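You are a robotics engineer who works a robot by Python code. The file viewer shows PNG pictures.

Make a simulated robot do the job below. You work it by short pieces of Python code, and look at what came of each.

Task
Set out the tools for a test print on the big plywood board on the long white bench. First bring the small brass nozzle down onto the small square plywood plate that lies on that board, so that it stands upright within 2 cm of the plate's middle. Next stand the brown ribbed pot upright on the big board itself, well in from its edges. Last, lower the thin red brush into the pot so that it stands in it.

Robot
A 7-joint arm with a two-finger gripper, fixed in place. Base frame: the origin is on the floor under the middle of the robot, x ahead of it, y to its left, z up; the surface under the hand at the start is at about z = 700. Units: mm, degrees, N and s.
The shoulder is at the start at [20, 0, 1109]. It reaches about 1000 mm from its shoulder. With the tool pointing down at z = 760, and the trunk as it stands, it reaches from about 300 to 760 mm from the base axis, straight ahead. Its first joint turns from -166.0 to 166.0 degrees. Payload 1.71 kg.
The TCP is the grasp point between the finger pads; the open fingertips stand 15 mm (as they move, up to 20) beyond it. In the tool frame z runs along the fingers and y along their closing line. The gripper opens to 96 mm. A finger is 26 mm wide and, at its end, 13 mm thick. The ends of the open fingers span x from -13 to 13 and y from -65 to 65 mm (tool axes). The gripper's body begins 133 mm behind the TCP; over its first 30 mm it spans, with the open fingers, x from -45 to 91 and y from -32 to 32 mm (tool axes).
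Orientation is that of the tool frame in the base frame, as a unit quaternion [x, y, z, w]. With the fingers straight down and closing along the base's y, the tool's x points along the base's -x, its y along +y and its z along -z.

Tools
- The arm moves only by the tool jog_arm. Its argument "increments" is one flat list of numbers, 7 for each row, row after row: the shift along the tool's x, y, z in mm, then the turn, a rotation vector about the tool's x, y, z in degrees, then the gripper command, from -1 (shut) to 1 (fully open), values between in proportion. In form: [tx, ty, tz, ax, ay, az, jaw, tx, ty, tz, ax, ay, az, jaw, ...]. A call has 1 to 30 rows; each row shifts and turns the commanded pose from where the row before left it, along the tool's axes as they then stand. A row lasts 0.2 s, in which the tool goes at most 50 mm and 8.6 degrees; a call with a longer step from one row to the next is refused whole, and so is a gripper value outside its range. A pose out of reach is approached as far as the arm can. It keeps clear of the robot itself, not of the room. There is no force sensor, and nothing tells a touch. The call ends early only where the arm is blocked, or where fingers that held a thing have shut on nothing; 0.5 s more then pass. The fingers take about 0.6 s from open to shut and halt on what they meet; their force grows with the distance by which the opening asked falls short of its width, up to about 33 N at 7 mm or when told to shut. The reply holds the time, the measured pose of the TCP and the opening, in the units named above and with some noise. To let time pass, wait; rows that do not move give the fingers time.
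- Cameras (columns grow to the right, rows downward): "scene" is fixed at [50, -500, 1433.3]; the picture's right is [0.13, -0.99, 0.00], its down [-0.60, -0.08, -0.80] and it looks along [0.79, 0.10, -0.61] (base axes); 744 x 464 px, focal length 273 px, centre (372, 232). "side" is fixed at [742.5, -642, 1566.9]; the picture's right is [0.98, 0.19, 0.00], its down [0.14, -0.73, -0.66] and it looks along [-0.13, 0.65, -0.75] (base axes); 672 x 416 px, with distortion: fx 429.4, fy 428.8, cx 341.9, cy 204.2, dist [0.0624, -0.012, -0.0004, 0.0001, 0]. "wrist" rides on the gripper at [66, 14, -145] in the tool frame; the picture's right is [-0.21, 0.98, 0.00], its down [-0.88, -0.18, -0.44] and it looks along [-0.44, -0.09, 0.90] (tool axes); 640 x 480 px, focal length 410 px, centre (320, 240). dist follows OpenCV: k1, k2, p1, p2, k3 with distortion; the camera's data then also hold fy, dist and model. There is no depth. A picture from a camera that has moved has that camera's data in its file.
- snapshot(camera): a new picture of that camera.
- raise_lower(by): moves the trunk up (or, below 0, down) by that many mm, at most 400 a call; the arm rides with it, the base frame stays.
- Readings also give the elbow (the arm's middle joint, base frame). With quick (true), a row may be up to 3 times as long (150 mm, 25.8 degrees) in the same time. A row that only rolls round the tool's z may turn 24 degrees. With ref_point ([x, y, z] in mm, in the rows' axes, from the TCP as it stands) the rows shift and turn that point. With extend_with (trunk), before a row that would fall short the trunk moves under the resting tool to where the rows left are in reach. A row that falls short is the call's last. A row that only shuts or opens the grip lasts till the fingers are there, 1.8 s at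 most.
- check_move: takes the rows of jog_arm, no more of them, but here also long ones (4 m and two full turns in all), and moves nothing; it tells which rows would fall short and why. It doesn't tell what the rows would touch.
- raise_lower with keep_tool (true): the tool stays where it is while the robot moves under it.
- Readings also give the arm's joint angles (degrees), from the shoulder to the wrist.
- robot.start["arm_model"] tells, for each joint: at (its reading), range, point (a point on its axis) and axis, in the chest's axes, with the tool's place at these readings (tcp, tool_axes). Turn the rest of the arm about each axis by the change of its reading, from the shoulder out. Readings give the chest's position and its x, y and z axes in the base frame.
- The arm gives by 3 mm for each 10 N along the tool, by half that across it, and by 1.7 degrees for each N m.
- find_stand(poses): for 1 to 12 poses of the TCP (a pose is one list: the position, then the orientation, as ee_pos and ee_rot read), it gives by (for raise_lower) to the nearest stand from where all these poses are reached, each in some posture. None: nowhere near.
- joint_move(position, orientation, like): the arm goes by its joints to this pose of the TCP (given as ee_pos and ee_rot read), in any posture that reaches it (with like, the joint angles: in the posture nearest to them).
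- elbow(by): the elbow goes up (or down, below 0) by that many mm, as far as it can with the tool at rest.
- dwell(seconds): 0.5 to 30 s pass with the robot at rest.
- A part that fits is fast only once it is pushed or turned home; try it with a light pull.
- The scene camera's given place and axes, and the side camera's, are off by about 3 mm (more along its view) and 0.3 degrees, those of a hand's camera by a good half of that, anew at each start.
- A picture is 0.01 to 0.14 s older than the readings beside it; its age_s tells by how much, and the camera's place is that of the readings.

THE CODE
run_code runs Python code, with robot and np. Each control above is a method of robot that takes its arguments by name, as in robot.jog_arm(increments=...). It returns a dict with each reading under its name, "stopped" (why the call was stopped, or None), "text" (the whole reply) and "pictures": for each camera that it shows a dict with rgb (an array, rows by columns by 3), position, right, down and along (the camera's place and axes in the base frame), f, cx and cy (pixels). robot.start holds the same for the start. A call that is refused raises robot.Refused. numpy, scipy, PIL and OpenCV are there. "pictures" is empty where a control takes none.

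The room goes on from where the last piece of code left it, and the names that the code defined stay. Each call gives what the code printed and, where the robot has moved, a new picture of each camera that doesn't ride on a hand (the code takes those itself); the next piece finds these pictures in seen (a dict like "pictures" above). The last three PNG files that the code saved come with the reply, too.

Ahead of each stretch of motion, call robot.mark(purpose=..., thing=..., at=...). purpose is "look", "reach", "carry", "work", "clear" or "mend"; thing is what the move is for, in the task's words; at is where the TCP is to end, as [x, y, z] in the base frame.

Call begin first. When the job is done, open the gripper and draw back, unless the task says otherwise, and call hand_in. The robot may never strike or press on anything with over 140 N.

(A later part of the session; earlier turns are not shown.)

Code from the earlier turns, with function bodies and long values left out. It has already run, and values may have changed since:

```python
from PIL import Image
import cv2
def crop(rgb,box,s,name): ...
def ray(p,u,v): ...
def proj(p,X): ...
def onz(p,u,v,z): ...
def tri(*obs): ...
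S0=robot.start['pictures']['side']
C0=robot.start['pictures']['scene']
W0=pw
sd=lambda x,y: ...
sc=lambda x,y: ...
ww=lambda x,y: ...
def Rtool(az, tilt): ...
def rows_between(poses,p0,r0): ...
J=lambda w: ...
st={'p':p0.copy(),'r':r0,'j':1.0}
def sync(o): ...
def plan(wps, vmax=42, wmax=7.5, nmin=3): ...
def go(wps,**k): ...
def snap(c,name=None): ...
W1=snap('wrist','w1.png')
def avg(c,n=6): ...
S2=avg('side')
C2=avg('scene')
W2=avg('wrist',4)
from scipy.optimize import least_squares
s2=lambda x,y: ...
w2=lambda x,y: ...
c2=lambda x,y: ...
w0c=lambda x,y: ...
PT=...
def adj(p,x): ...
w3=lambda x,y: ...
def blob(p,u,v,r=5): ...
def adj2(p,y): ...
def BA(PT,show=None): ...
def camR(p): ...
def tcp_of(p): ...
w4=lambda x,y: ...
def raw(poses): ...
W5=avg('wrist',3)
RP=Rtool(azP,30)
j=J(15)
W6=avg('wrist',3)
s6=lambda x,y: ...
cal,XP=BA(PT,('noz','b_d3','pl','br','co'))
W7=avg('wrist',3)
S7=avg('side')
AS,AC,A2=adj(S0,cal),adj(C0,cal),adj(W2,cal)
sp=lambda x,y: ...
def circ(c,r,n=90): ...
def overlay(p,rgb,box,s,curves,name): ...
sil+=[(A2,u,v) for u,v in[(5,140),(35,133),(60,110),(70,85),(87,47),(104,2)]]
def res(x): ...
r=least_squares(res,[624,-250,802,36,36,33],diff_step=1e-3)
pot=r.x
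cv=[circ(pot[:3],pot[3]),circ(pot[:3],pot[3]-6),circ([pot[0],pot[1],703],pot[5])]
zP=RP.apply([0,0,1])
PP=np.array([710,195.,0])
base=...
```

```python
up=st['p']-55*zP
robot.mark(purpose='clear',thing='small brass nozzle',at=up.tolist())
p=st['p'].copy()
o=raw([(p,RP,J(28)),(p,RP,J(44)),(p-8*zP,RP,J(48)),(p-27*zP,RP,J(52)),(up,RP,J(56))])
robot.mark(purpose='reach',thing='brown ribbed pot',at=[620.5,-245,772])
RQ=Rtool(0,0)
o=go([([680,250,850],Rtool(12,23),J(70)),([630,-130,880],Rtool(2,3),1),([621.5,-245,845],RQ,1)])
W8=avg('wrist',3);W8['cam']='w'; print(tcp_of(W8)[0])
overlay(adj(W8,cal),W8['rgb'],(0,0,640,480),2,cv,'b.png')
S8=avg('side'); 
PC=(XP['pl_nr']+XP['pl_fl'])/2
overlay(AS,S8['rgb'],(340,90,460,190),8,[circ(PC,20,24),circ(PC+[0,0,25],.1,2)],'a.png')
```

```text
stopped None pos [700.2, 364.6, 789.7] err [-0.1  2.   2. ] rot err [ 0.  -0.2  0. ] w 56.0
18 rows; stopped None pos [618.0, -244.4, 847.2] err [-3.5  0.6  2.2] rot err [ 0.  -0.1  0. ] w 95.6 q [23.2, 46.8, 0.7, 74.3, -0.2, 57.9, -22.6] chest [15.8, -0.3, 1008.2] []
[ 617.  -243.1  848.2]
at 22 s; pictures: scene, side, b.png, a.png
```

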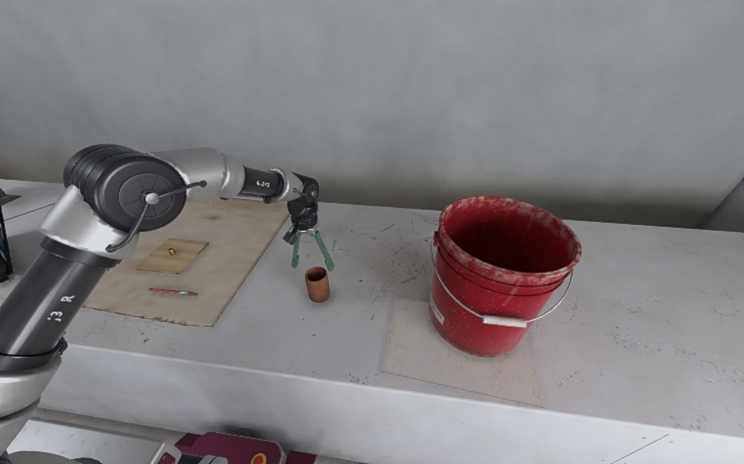

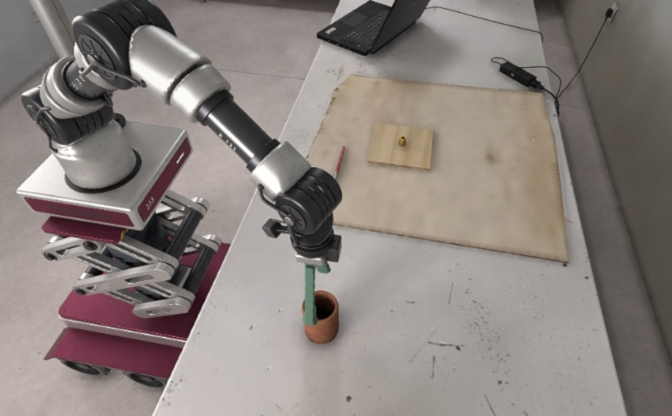

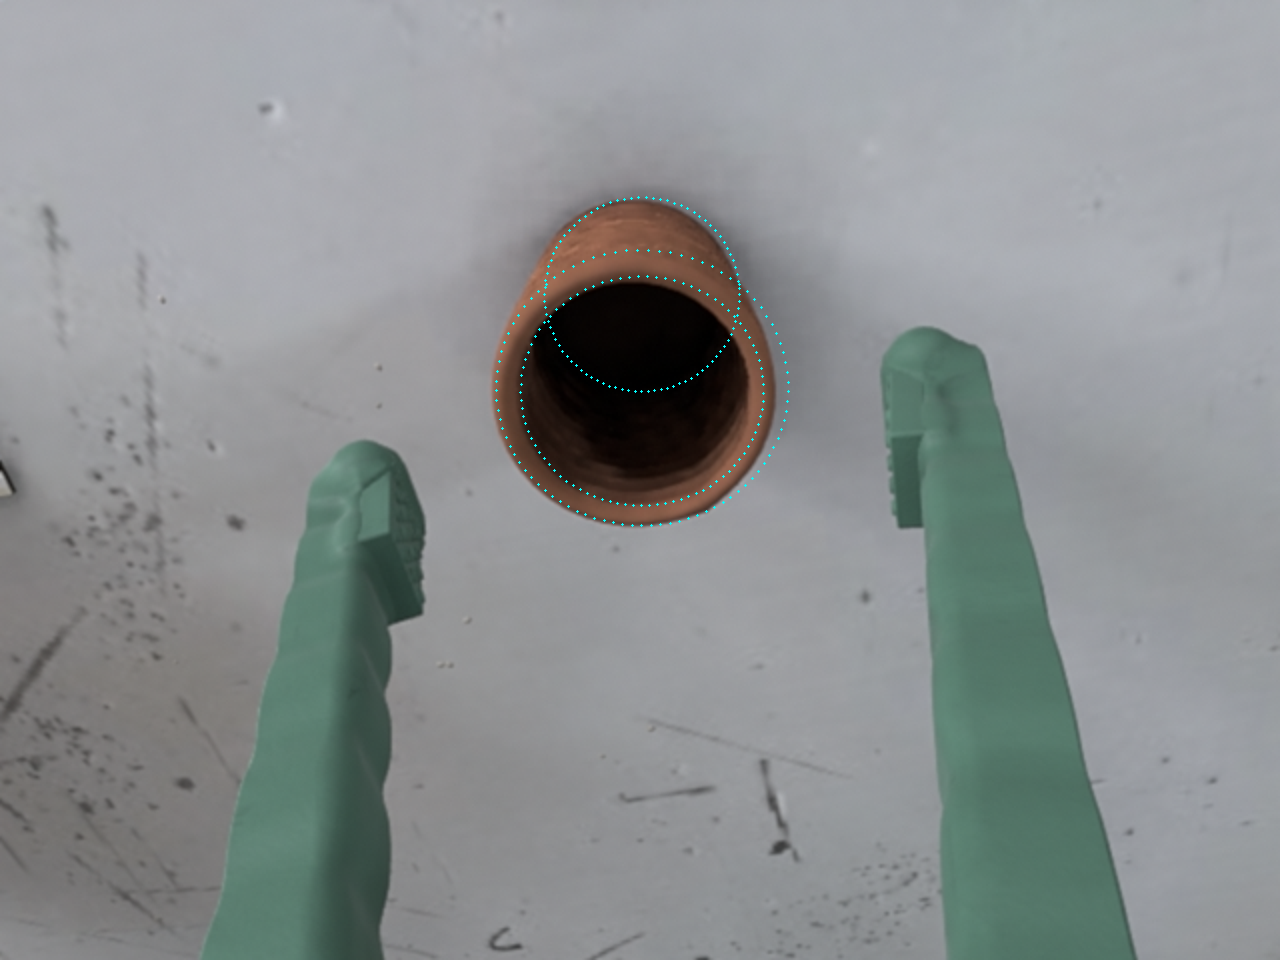

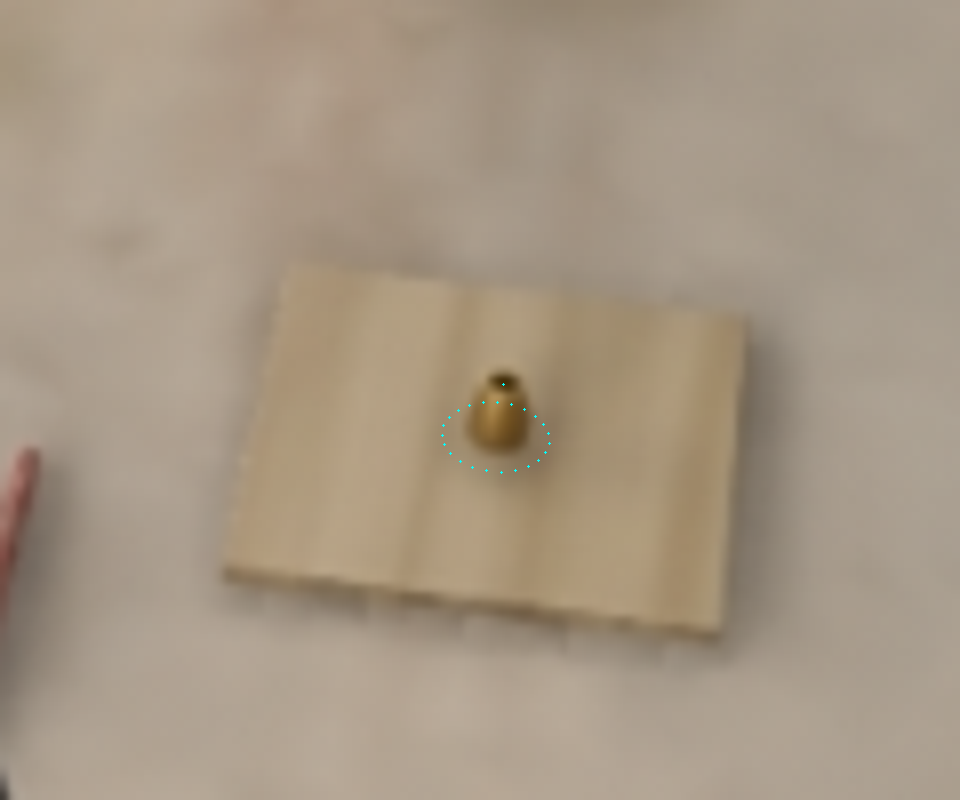

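```python
Q=np.array([623.5,-247.5,764.5])
robot.mark(purpose='reach',thing='brown ribbed pot',at=[620.5,-246.5,766])
o=go([(Q+[0,0,50],RQ,1),(Q,RQ,1)],vmax=28)
pe=np.array(o['ee_pos'])
if np.linalg.norm(pe[:2]-[620.5,-246.5])<4 and o['stopped'] is None:
    o=raw([(Q,RQ,J(82)),(Q,RQ,J(62))])
W9=avg('wrist',3);W9['cam']='w'; print(tcp_of(W9)[0]); Image.fromarray(W9['rgb']).save('w.png')
C9=avg('scene'); crop(C9['rgb'],(280,235,360,315),9,'c.png')
```

```text
5 rows; stopped None pos [621.7, -246.7, 766.6] err [-1.8  0.8  2.1] rot err [-0.1 -0.1  0. ] w 95.6 q [23.2, 53.7, 0.7, 75.2, -0.3, 50.1, -22.6] chest [15.8, -0.4, 1008.2] []
stopped None pos [621.8, -246.4, 766.7] err [-1.7  1.1  2.2] rot err [-0.1  0.   0. ] w 77.5
[ 621.  -245.1  768.7]
at 25 s; pictures: scene, side, w.png, c.png
```

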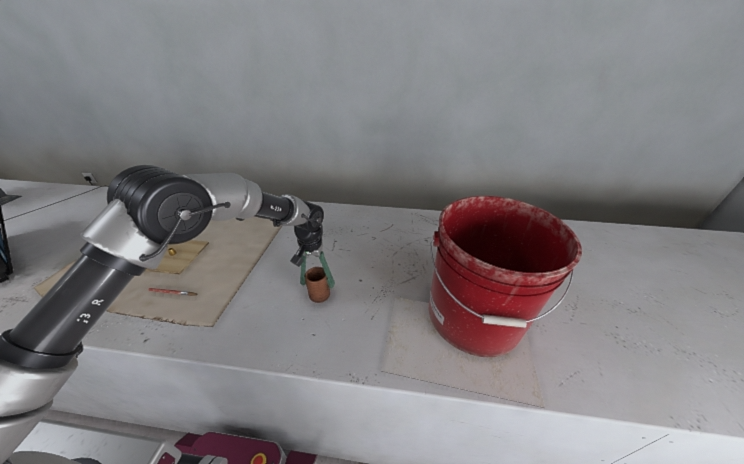

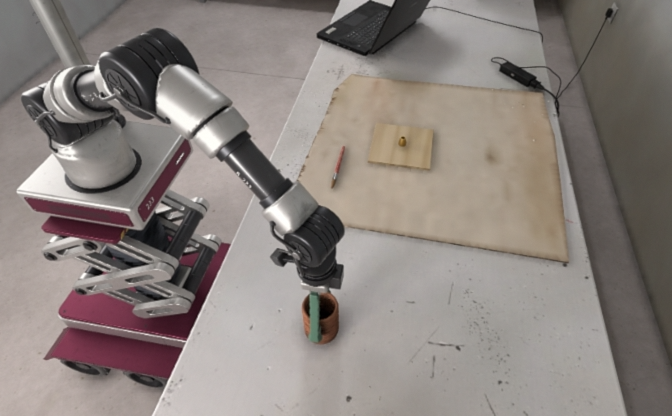

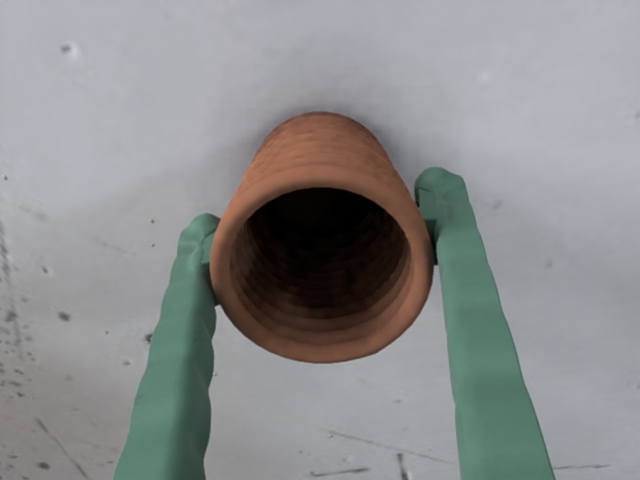

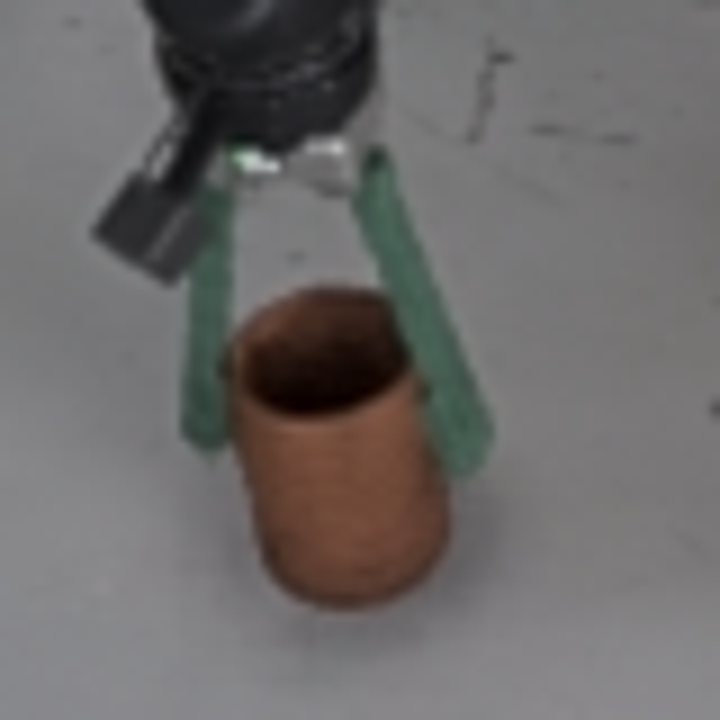

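```python
tm=np.array([66,13.8,-145.5])
RQ2=Rtool(45,0); j=J(62)
robot.mark(purpose='carry',thing='brown ribbed pot',at=[710,195,775])
o=go([(Q+[0,3,35],RQ,j),([645,-130,835],Rtool(12,0),j),([702,150,828],Rtool(40,0),j),([712,195,793],RQ2,j)],vmax=38)
W10=avg('wrist',3);W10['cam']='w'; print(tcp_of(W10)[0]); Image.fromarray(W10['rgb']).resize((1280,960),Image.BICUBIC).save('w.png')
S10=avg('side'); crop(S10['rgb'],(310,90,460,220),7,'a.png')
for n in ('pl_nr','pl_fr','pl_fl','br_end'): print(n,proj(adj(W10,cal),XP[n])*2)
```

```text
16 rows; stopped None pos [707.4, 195.1, 791.9] err [-4.6  0.1 -1.1] rot err [ 0.1  0.  -0.1] w 77.5 q [-12.2, 62.3, 9.6, 52.1, -9.4, 65.2, -24.2] chest [16.2, -0.4, 1008.2] []
[708.9 194.3 791.2]
pl_nr [[1043.8  305.4]]
pl_fr [[679.3 725.6]]
pl_fl [[1046.9  909.3]]
br_end [[1431.2  139.7]]
at 28 s; pictures: scene, side, w.png, a.png
```

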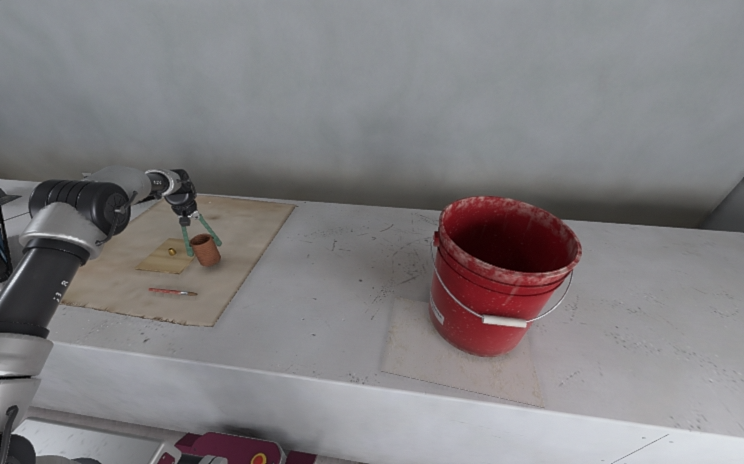

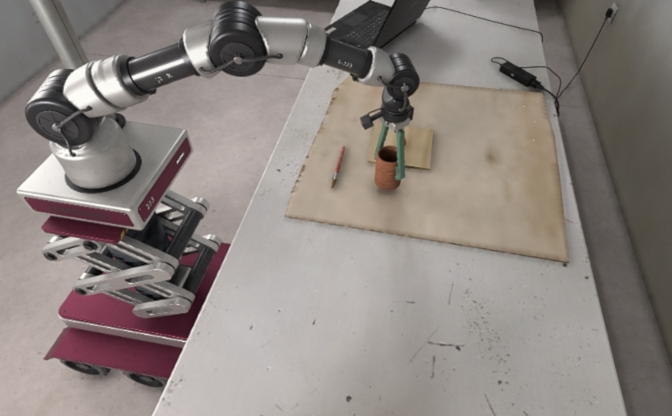

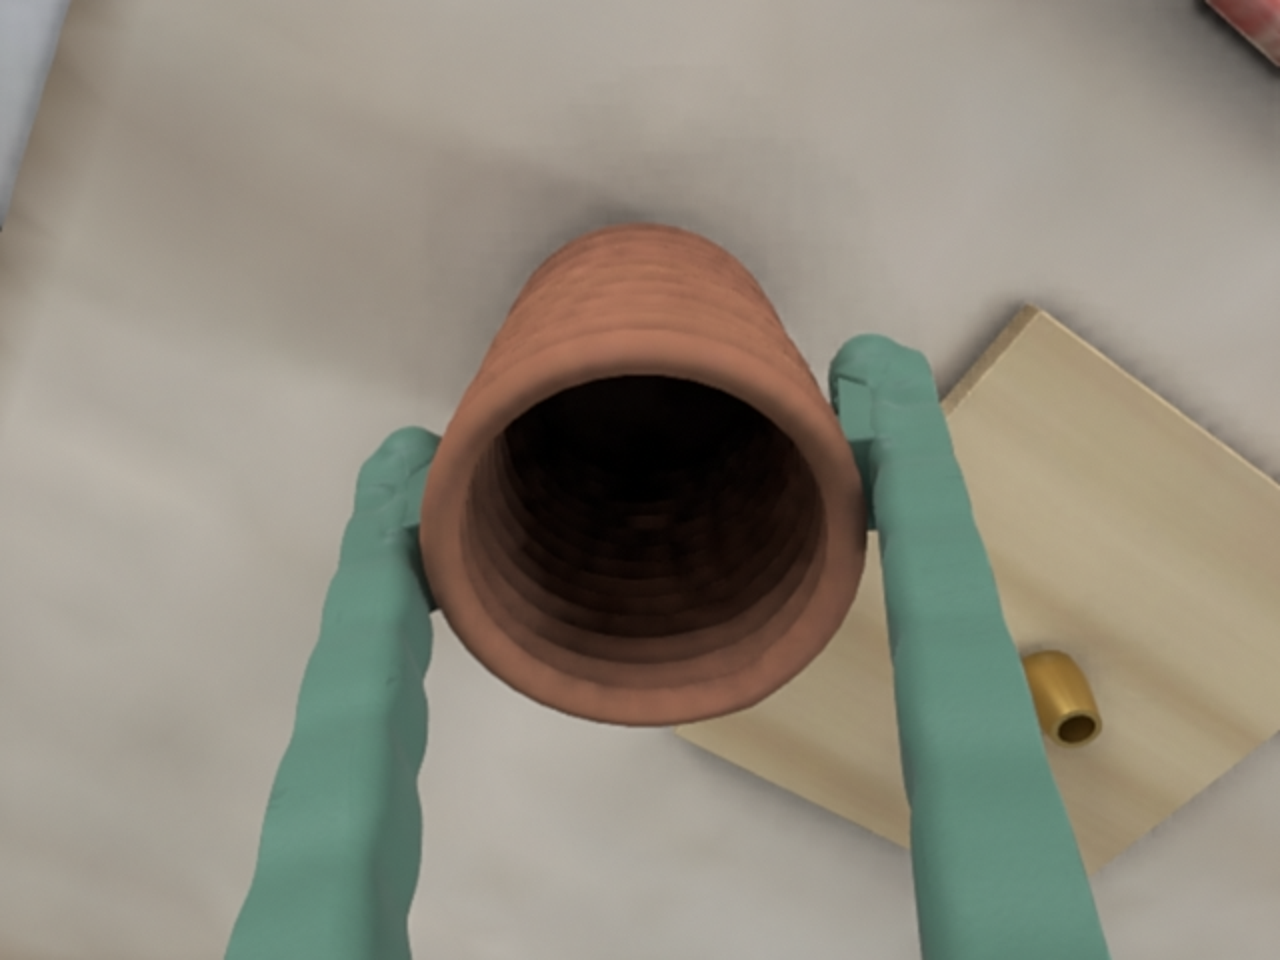

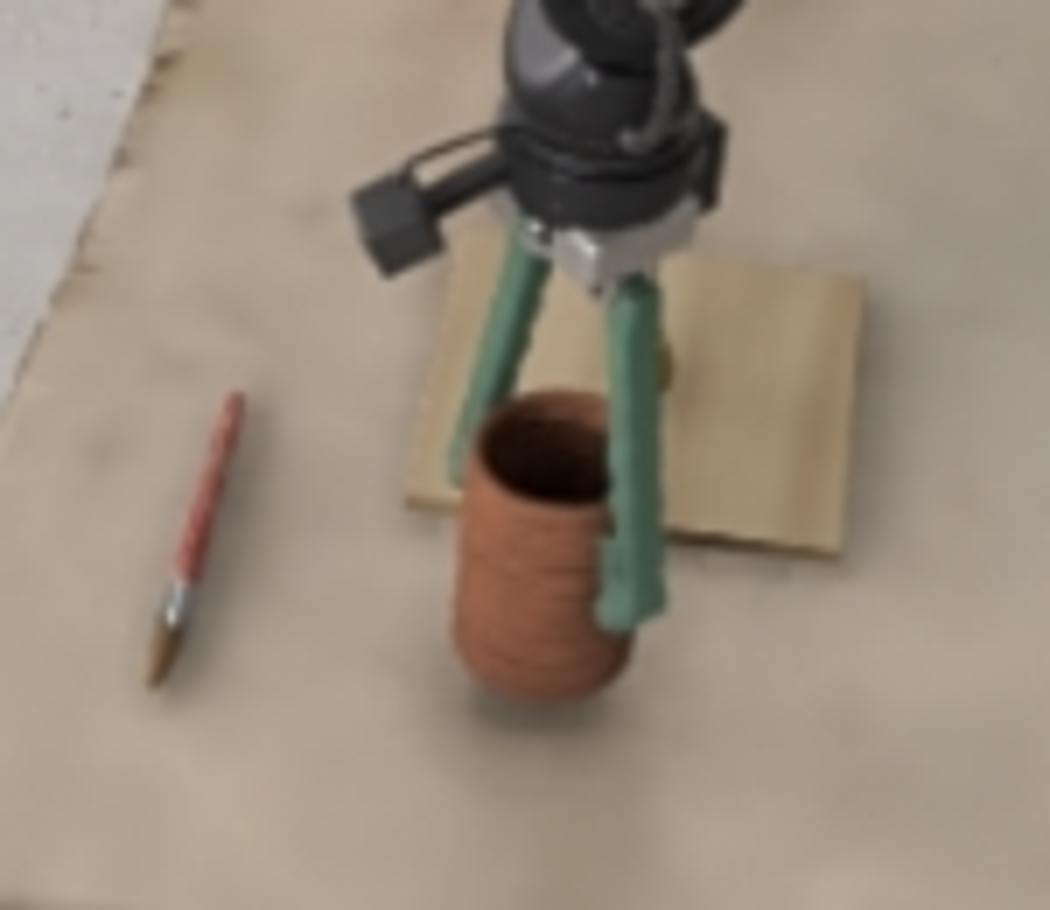

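```python
PT['pl_nr'].append((W10,1042/2,310/2)); PT['pl_fr'].append((W10,674/2,734/2))
for n,r_ in [('b_spot',7),('b_blob',6)]:
    uv=proj(adj(W8,cal),XP[n])[0]; b=blob(W8,*uv,r_); print(n,uv,b[1:]); PT[n].append(b)
b=blob(W8,865/2,597/2,5);print(b[1:],proj(adj(W8,cal),XP['b_d6']));PT['b_d6'].append(b)
cal,XP=BA(PT,('noz','b_d3','pl','br','co'))
A10=adj(W10,cal)
T=onz(A10,1042/2,310/2,XP['pl_nr'][2])
for t in (0,4,6,8,10): print(t,(proj(A10,T-[0,0,t])-[490,135])*12)
crop(W10['rgb'],(490,135,550,185),12,'b.png')
print('brush',[onz(A10,630,3,z) for z in (712,715,718,721)])
```

```text
b_spot [190.8 276.8] (np.float64(194.92009990471908), np.float64(288.9596342487277))
b_blob [391.7 420.3] (np.float64(390.1013241148244), np.float64(423.6262440546394))
(np.float64(432.7419192918884), np.float64(298.53742708522884)) [[434.7 295.7]]
cost 54.40528368436785 99 [1.68, 3.48, 4.14, 0.07, -0.1, -0.11, -2.23, 1.94, -1.19, -0.35, -0.2, -0.2, 0.91, -3.58, 1.03, 0.07, -0.01, 0.04] [[0.01, -0.11, -0.43, 0.05, -0.04, 0.04], [-0.88, 0.03, 0.2, 0.14, 0.01, 0.07], [0.21, -0.03, 0.0, -0.01, 0.08, -0.0], [0.27, 0.2, 0.38, -0.05, 0.08, 0.02], [-0.09, -0.09, 0.21, -0.03, -0.05, -0.12], [-0.08, -0.14, 0.03, -0.03, -0.07, -0.01], [0.08, 0.3, -0.33, 0.03, 0.04, 0.01], [0.28, -0.17, 0.03, -0.05, -0.06, -0.0]]
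noz [ 793.7 -280.4  725.1] [0.9 1.2 2. ]
b_d3 [ 827.9 -303.8  700.6] [1.  1.2 2.1]
pl_nr [638.9 281.2 713.9] [1.1 1.1 2. ]
pl_fr [817.6 281.  714.9] [1.2 1.1 2. ]
pl_fl [817.4 461.3 715.1] [1.7 1.4 2.1]
br_tip [559.4 154.7 712.1] [1.1 1.1 2. ]
br_end [557.7 331.4 714.5] [1.2 1.1 2.3]
corner [459.   39.6 704.2] [1.2 1.2 2.1]
0 [[372.6 240.1]]
4 [[334.3 217.5]]
6 [[315.6 206.4]]
8 [[297.1 195.5]]
10 [[279.  184.7]]
brush [array([558.6, 272.6, 712. ]), array([559.8, 271. , 715. ]), array([561. , 269.4, 718. ]), array([562.2, 267.9, 721. ])]
at 28 s; pictures: b.png
```

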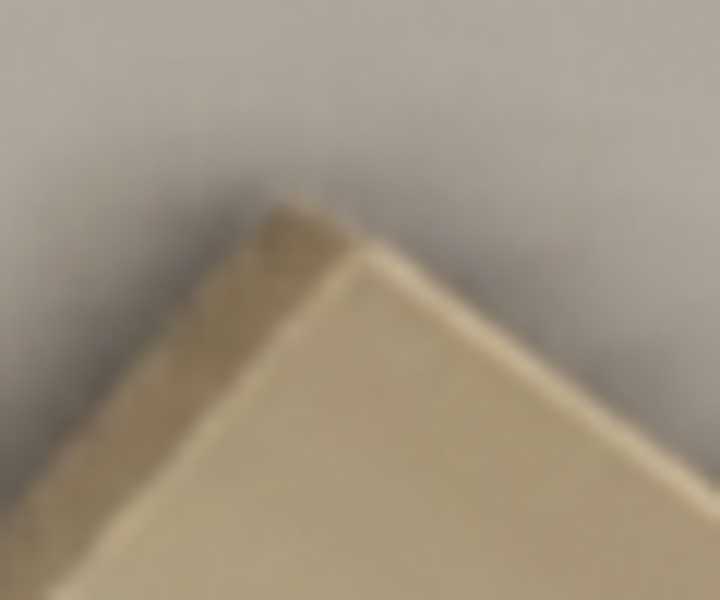

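```python
PT['b_spot'].pop()
cal,XP=BA(PT,('noz','b_d3','pl','br','co'))
robot.mark(purpose='carry',thing='brown ribbed pot',at=[709,195,772])
o=go([(st['p']+[0,0,-21.5],RQ2,j)],vmax=8,nmin=4)
W11=avg('wrist',3);W11['cam']='w'; print(tcp_of(W11)[0]); Image.fromarray(W11['rgb']).save('w.png')
S11=avg('side'); crop(S11['rgb'],(310,90,460,220),7,'a.png')
def shift(a,b,box):
    f=lambda p:cv2.Laplacian(cv2.GaussianBlur(p['rgb'][box[1]:box[3],box[0]:box[2]].astype(np.float32).mean(2),(0,0),1.5),cv2.CV_32F)
    M=np.eye(2,3,dtype=np.float32); return cv2.findTransformECC(f(a),f(b),M,cv2.MOTION_TRANSLATION)[1][:,2].round(2).tolist()
for a in (W9,W10): print(shift(a,W11,(270,175,370,215)),shift(a,W11,(280,100,360,135)))
```

```text
cost 19.30558496227421 97 [0.18, 2.92, 0.37, 0.05, -0.01, -0.04, -1.04, 1.42, -3.0, -0.34, -0.15, -0.12, 0.62, -1.54, 0.73, 0.12, -0.08, 0.03] [[-0.1, -0.02, -0.14, 0.02, -0.06, 0.05], [-0.13, 0.09, -0.16, 0.11, 0.02, -0.02], [0.11, -0.05, -0.01, -0.0, 0.05, 0.02], [0.16, 0.22, 0.48, -0.05, 0.05, 0.03], [-0.13, 0.0, 0.33, -0.04, -0.01, -0.08], [-0.1, -0.05, 0.06, -0.03, -0.03, 0.0], [-0.05, 0.0, -0.41, 0.09, 0.0, -0.0], [0.29, -0.17, -0.05, -0.03, -0.06, 0.01]]
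noz [ 793.8 -282.2  726.2] [0.9 1.2 1.8]
b_d3 [ 828.1 -305.7  701.4] [1.  1.2 1.9]
pl_nr [640.2 280.6 715.1] [1.1 1.1 1.9]
pl_fr [818.5 280.2 716.2] [1.2 1.1 1.8]
pl_fl [818.9 460.7 716.1] [1.6 1.4 1.9]
br_tip [560.3 154.  713.4] [1.1 1.1 1.9]
br_end [558.7 330.7 716. ] [1.1 1.1 2.1]
corner [459.6  39.  705.3] [1.1 1.2 2. ]
5 rows; stopped None pos [707.6, 194.3, 772.3] err [-4.4 -0.7  0.8] rot err [-0.1  0.2  0. ] w 77.5 q [-12.4, 64.2, 9.4, 51.5, -9.7, 64.2, -24.4] chest [16.1, -0.3, 1008.2] []
[709.  194.8 772.5]
[0.03999999910593033, 0.07999999821186066] [0.10999999940395355, -0.38999998569488525]
[-0.029999999329447746, -0.0] [0.17000000178813934, -0.029999999329447746]
at 30 s; pictures: scene, side, w.png, a.png
```

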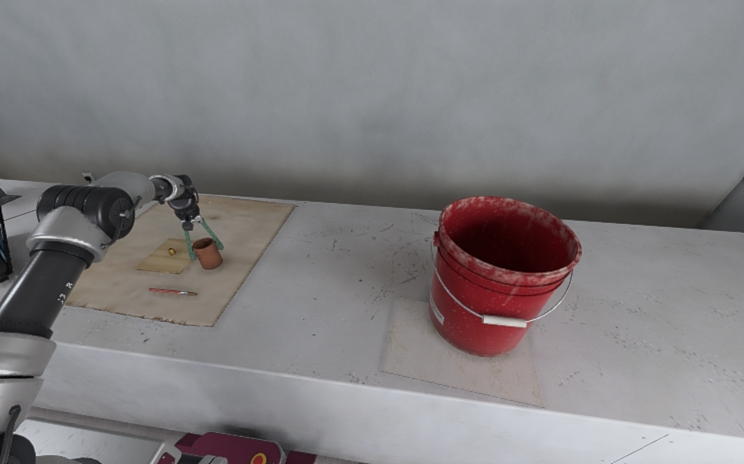

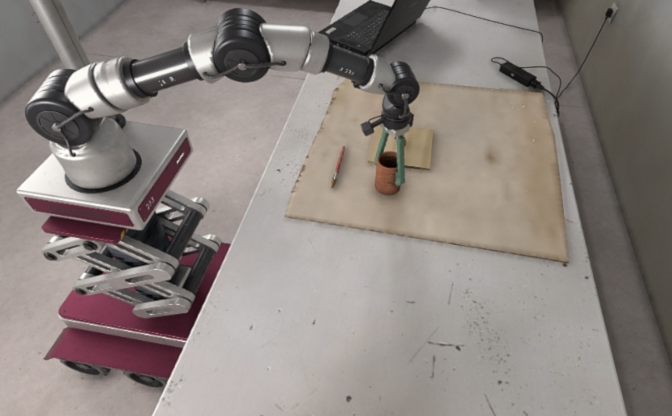

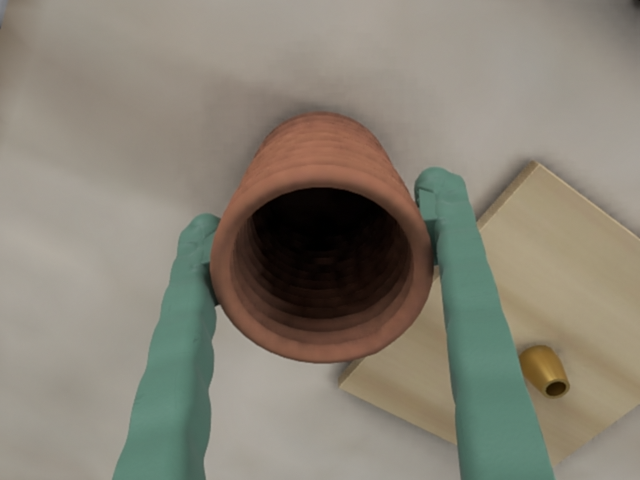

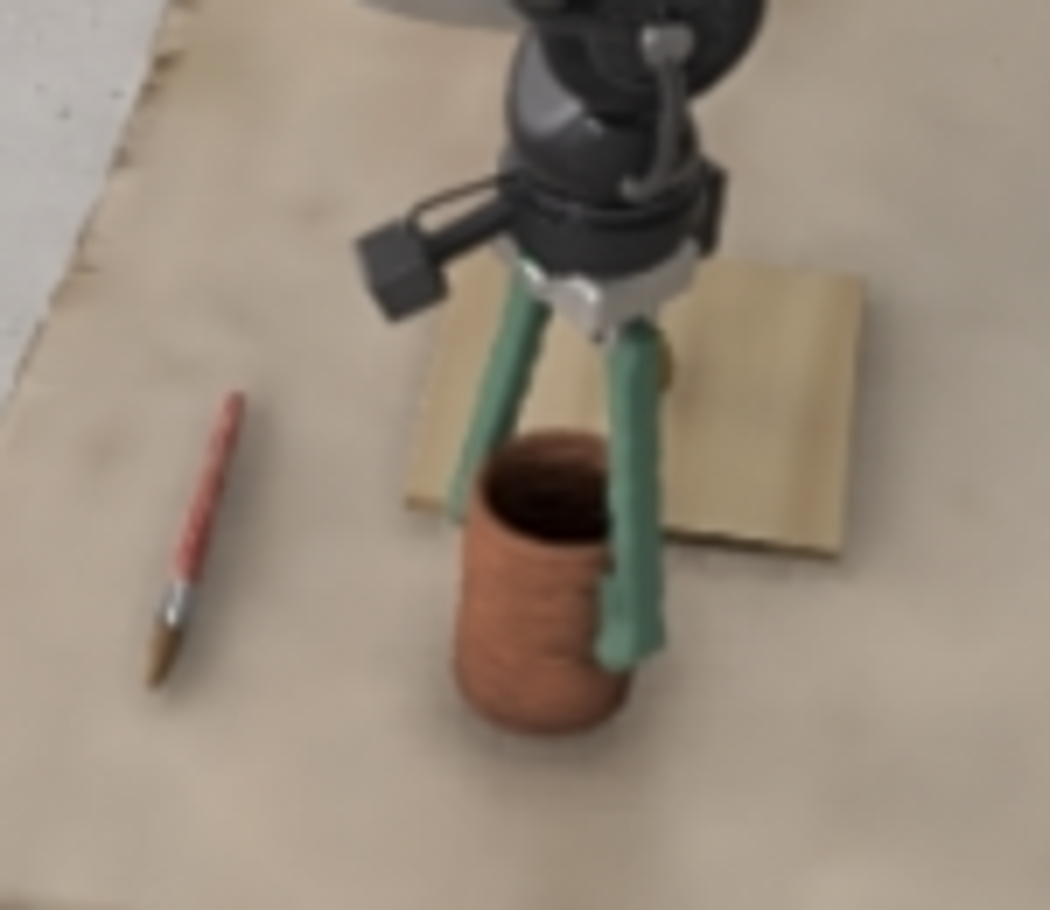

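```python
p=st['p']+[0,0,-1.5]
robot.mark(purpose='clear',thing='brown ribbed pot',at=[709,195,845])
o=raw([(p,RQ2,j),(p,RQ2,J(84)),(p,RQ2,1),(p+[0,0,12],RQ2,1),(p+[0,0,42],RQ2,1),(p+[0,0,75],RQ2,1)])
W12=avg('wrist',3);W12['cam']='w'; Image.fromarray(W12['rgb']).save('w12.png')
RB=Rtool(90.5,0); B=np.array([559.7,221,730.])
robot.mark(purpose='reach',thing='thin red brush',at=B.tolist())
o=go([([665,203,853],Rtool(60,0),J(72)),([590,216,828],Rtool(82,0),J(44)),(B+[2.5,0,28],RB,J(36))],vmax=36)
W13=avg('wrist',3);W13['cam']='w'; print(tcp_of(W13)[0]); Image.fromarray(W13['rgb']).resize((1280,960),Image.BICUBIC).save('w.png')
S13=avg('side'); crop(S13['rgb'],(300,100,450,220),7,'a.png')
for n in ('pl_nr','pl_fr','br_tip','br_end'): print(n,proj(adj(W13,cal),XP[n])*2)
```

```text
stopped None pos [709.8, 194.6, 845.7] err [-2.2 -0.4  0.7] rot err [0.  0.5 0. ] w 95.6
10 rows; stopped None pos [559.9, 221.6, 761.7] err [-2.3  0.6  3.7] rot err [-0.2 -0.  -0.2] w 36.0 q [-11.5, 47.8, 17.3, 92.7, -20.1, 41.7, -52.0] chest [15.8, -0.4, 1008.2] []
[560.4 219.6 759.9]
pl_nr [[405.7 639.7]]
pl_fr [[-158.9  735.1]]
br_tip [[576.4  95.8]]
br_end [[717.3 730.9]]
at 35 s; pictures: scene, side, w12.png, w.png, a.png
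```

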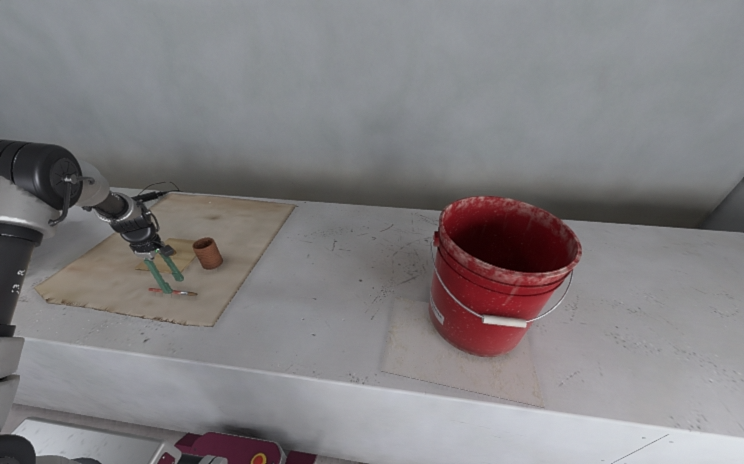

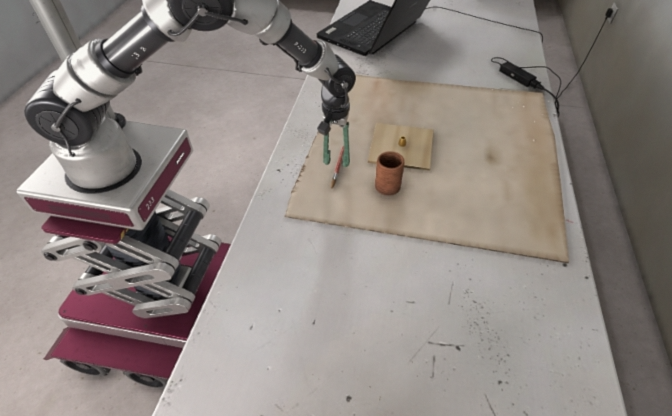

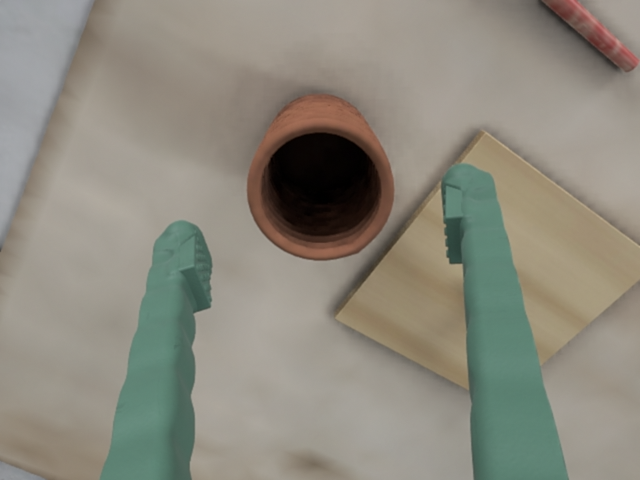

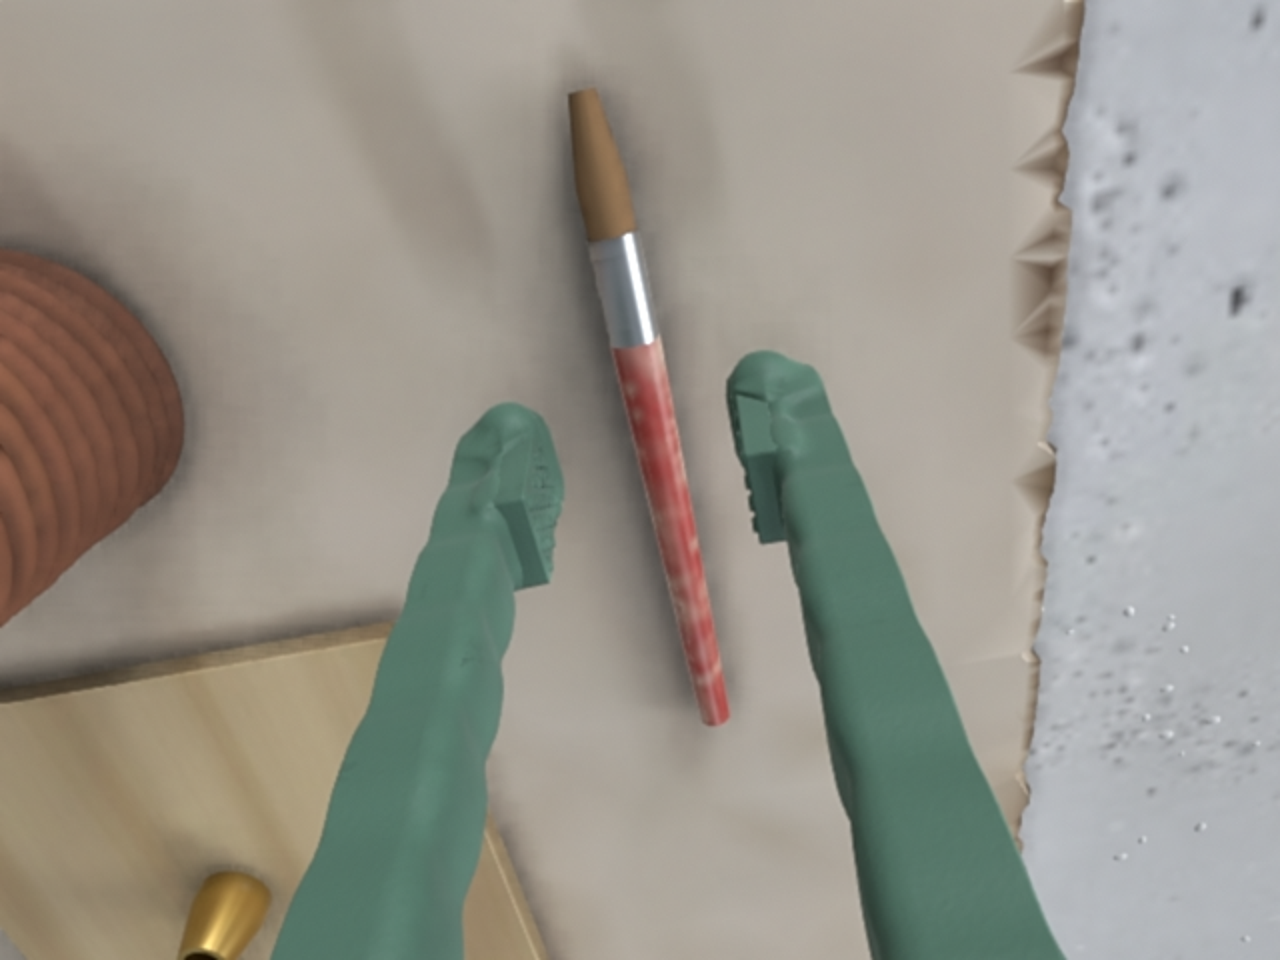

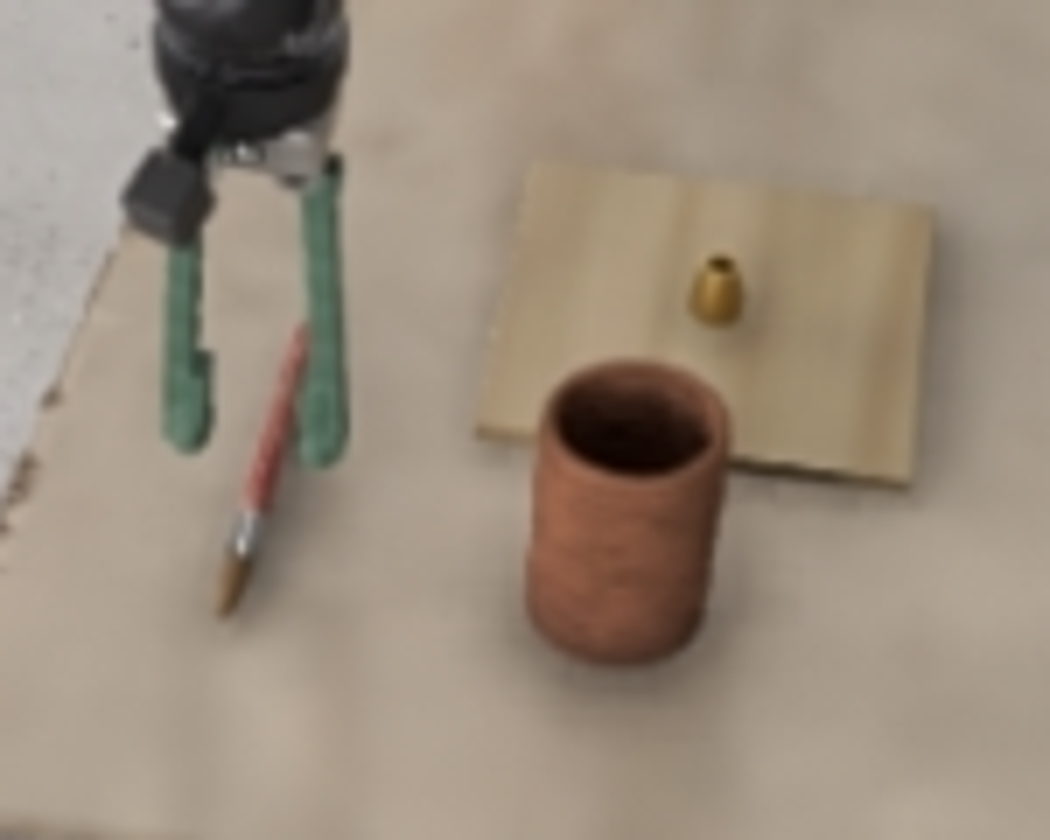

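```python
PT['br_tip'].append((W13,582/2,95/2)); PT['br_end']+= [(W13,716/2,717/2),(W12,633,65)]
PT['br_fer']=[(W13,637/2,340/2),(W0,170+365/6,130+300/6),(W1,210.5,211)]
PT['pl_nr'].append((W12,484,131)); PT['pl_fr'].append((W12,335.5,318.5))
cal,XP=BA(PT,('noz','b_d3','pl','br','co'))
A13=adj(W13,cal);A12=adj(W12,cal);AS=adj(S0,cal);AC=adj(C0,cal)
print('dia',np.linalg.norm(onz(A13,620,385,714)-onz(A13,668,376,714)),np.linalg.norm(onz(A13,701,718,714)-onz(A13,730,713,714)))
pe,re=tcp_of(W13)
for n in('br_tip','br_fer','br_end'): print(n,re.inv().apply(XP[n]-pe))
rim=np.array([onz(A12,u,v,806) for u,v in[(247.5,188),(394.5,186),(322,260.5),(268,238),(374,238),(262,146),(378,143)]])
r=least_squares(lambda x:np.linalg.norm(rim[:,:2]-x[:2],axis=1)-x[2],[709,195,36]);print(r.x,r.fun); PO=np.r_[r.x[:2],807.5]
cv=[circ(PO,35.5),circ(PO,29),circ(PO-[0,0,100],34)]
overlay(AS,S13['rgb'],(360,135,420,205),10,cv,'a.png');overlay(A12,W12['rgb'],(220,80,420,280),4,cv,'b.png')
im=(255*(W9['rgb'][170:370,210:440]/255.)**.4).astype(np.uint8); Image.fromarray(im).resize((920,800),Image.BICUBIC).save('c.png')
```

```text
cost 31.188271925045683 110 [-1.04, 1.97, 1.04, -0.05, 0.03, -0.05, -1.53, 2.53, -2.87, -0.31, -0.11, -0.17, -0.05, -1.94, 0.89, 0.11, -0.08, 0.04] [[-0.1, -0.03, -0.12, 0.02, -0.06, 0.05], [-0.16, 0.11, -0.19, 0.14, 0.02, -0.03], [0.17, -0.1, -0.03, -0.01, 0.06, 0.02], [0.2, 0.18, 0.47, -0.06, 0.05, 0.03], [-0.21, -0.02, 0.25, -0.0, -0.0, -0.07], [-0.16, -0.06, -0.06, -0.0, -0.02, 0.01], [-0.18, -0.16, -0.59, 0.14, -0.0, -0.08], [0.25, 0.21, -0.08, -0.05, -0.03, 0.14], [0.25, -0.13, -0.2, 0.01, -0.06, -0.01], [0.04, 0.0, 0.74, -0.11, 0.02, -0.02]]
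noz [ 793.4 -282.6  725.6] [0.8 1.  1.7]
b_d3 [ 827.8 -306.1  700.9] [0.9 1.  1.7]
pl_nr [640.  279.8 713.7] [0.7 0.8 1.8]
pl_fr [818.5 279.7 715.4] [0.9 0.7 1.7]
pl_fl [818.8 460.3 715.2] [1.4 1.1 1.9]
br_tip [559.9 153.9 712.7] [0.6 0.7 1.9]
br_end [559.  330.  712.4] [0.7 0.8 1.7]
corner [459.1  38.2 704.4] [0.8 1.  1.9]
br_fer [559.2 208.7 712.7] [0.7 0.7 2. ]
dia 28.054393797798987 31.942672977406243
br_tip [65.5  1.2 47.5]
br_fer [10.7  1.3 47.2]
br_end [-110.5    0.5   47.1]
[708.2 194.   35. ] [-0.2 -0.3  0.5 -0.2 -0.2  0.2  0.3]
at 35 s; pictures: a.png, b.png, c.png
```

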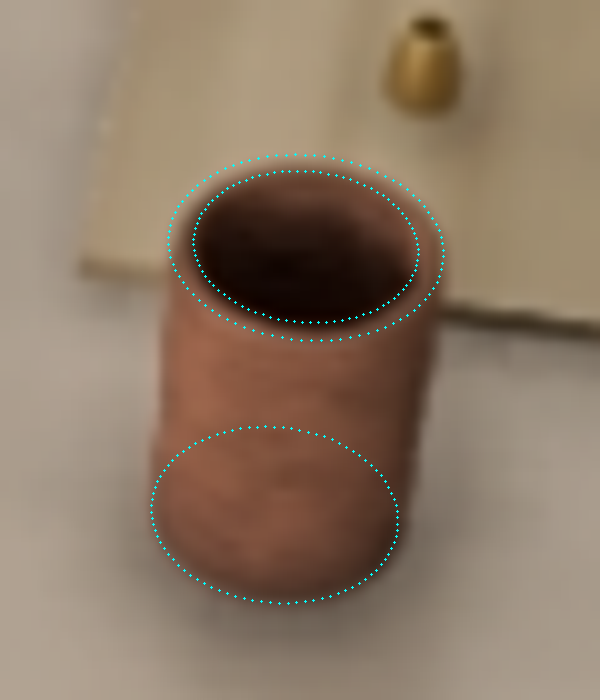

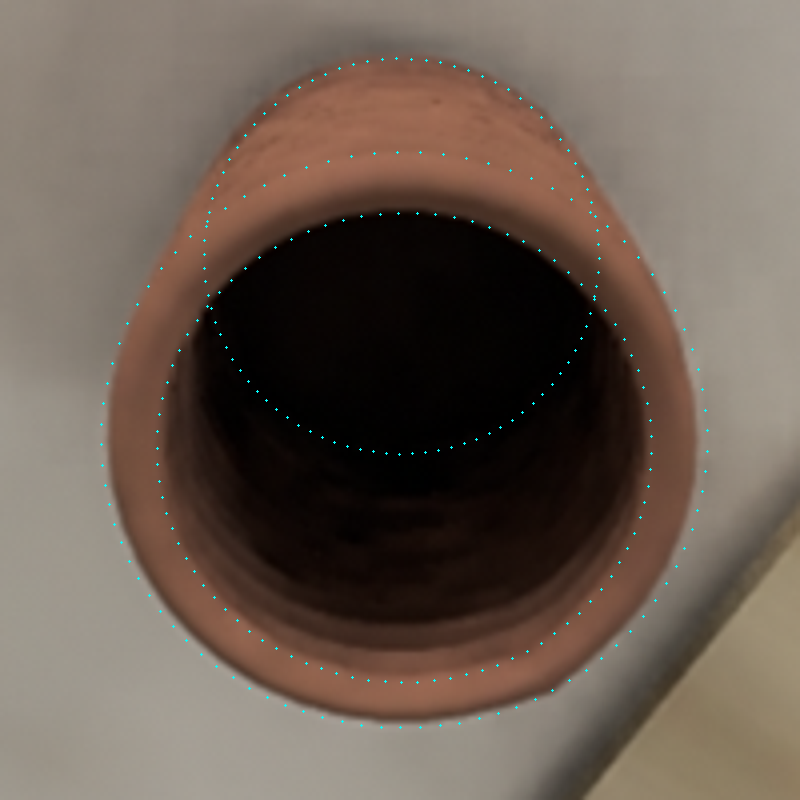

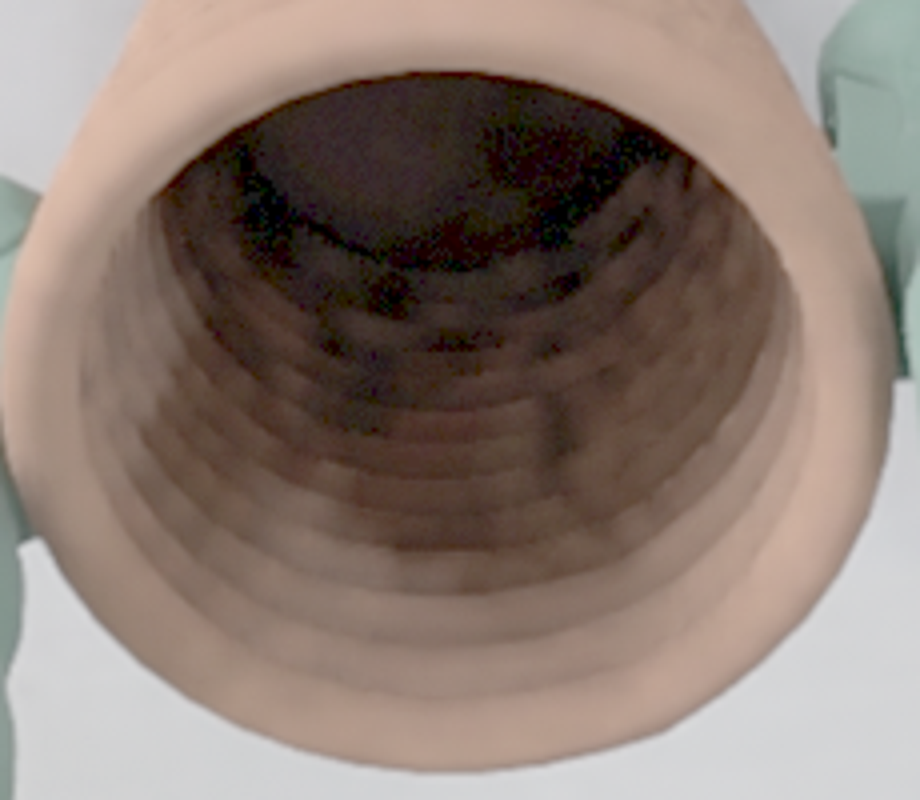

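```python
B=np.array([561.2,211,726.6])
robot.mark(purpose='reach',thing='thin red brush',at=[559.3,210.5,728])
o=go([(B,RB,J(32))],vmax=13,nmin=4)
W14=avg('wrist',3);W14['cam']='w'; pe,re=tcp_of(W14); print(pe)
if abs(pe[0]-559.3)<3 and 726.5<pe[2]<729.6:
    o=raw([(B,RB,J(18)),(B,RB,J(5))])
W15=avg('wrist',3);W15['cam']='w'; print(tcp_of(W15)[0]); Image.fromarray(W15['rgb']).resize((1280,960),Image.BICUBIC).save('w.png')
S15=avg('side'); crop(S15['rgb'],(305,130,375,200),10,'a.png')
print([onz(adj(W9,cal),210+450/4,170+265/4,z) for z in (705,710,715,720)])
```

```text
5 rows; stopped None pos [561.0, 209.2, 727.7] err [-0.2 -1.8  1.1] rot err [-0.1  0.2 -0.2] w 32.6 q [-11.0, 50.9, 16.3, 93.3, -21.1, 38.2, -52.2] chest [15.9, -0.3, 1008.2] []
[561.9 209.6 726.7]
stopped None pos [561.7, 209.7, 726.8] err [ 0.5 -1.3  0.2] rot err [ 0.  -0.2 -0.3] w 11.5
[560.4 210.1 726.9]
[array([ 652.4, -251.7,  705. ]), array([ 650.1, -251.2,  710. ]), array([ 647.7, -250.7,  715. ]), array([ 645.3, -250.2,  720. ])]
at 37 s; pictures: scene, side, w.png, a.png
```

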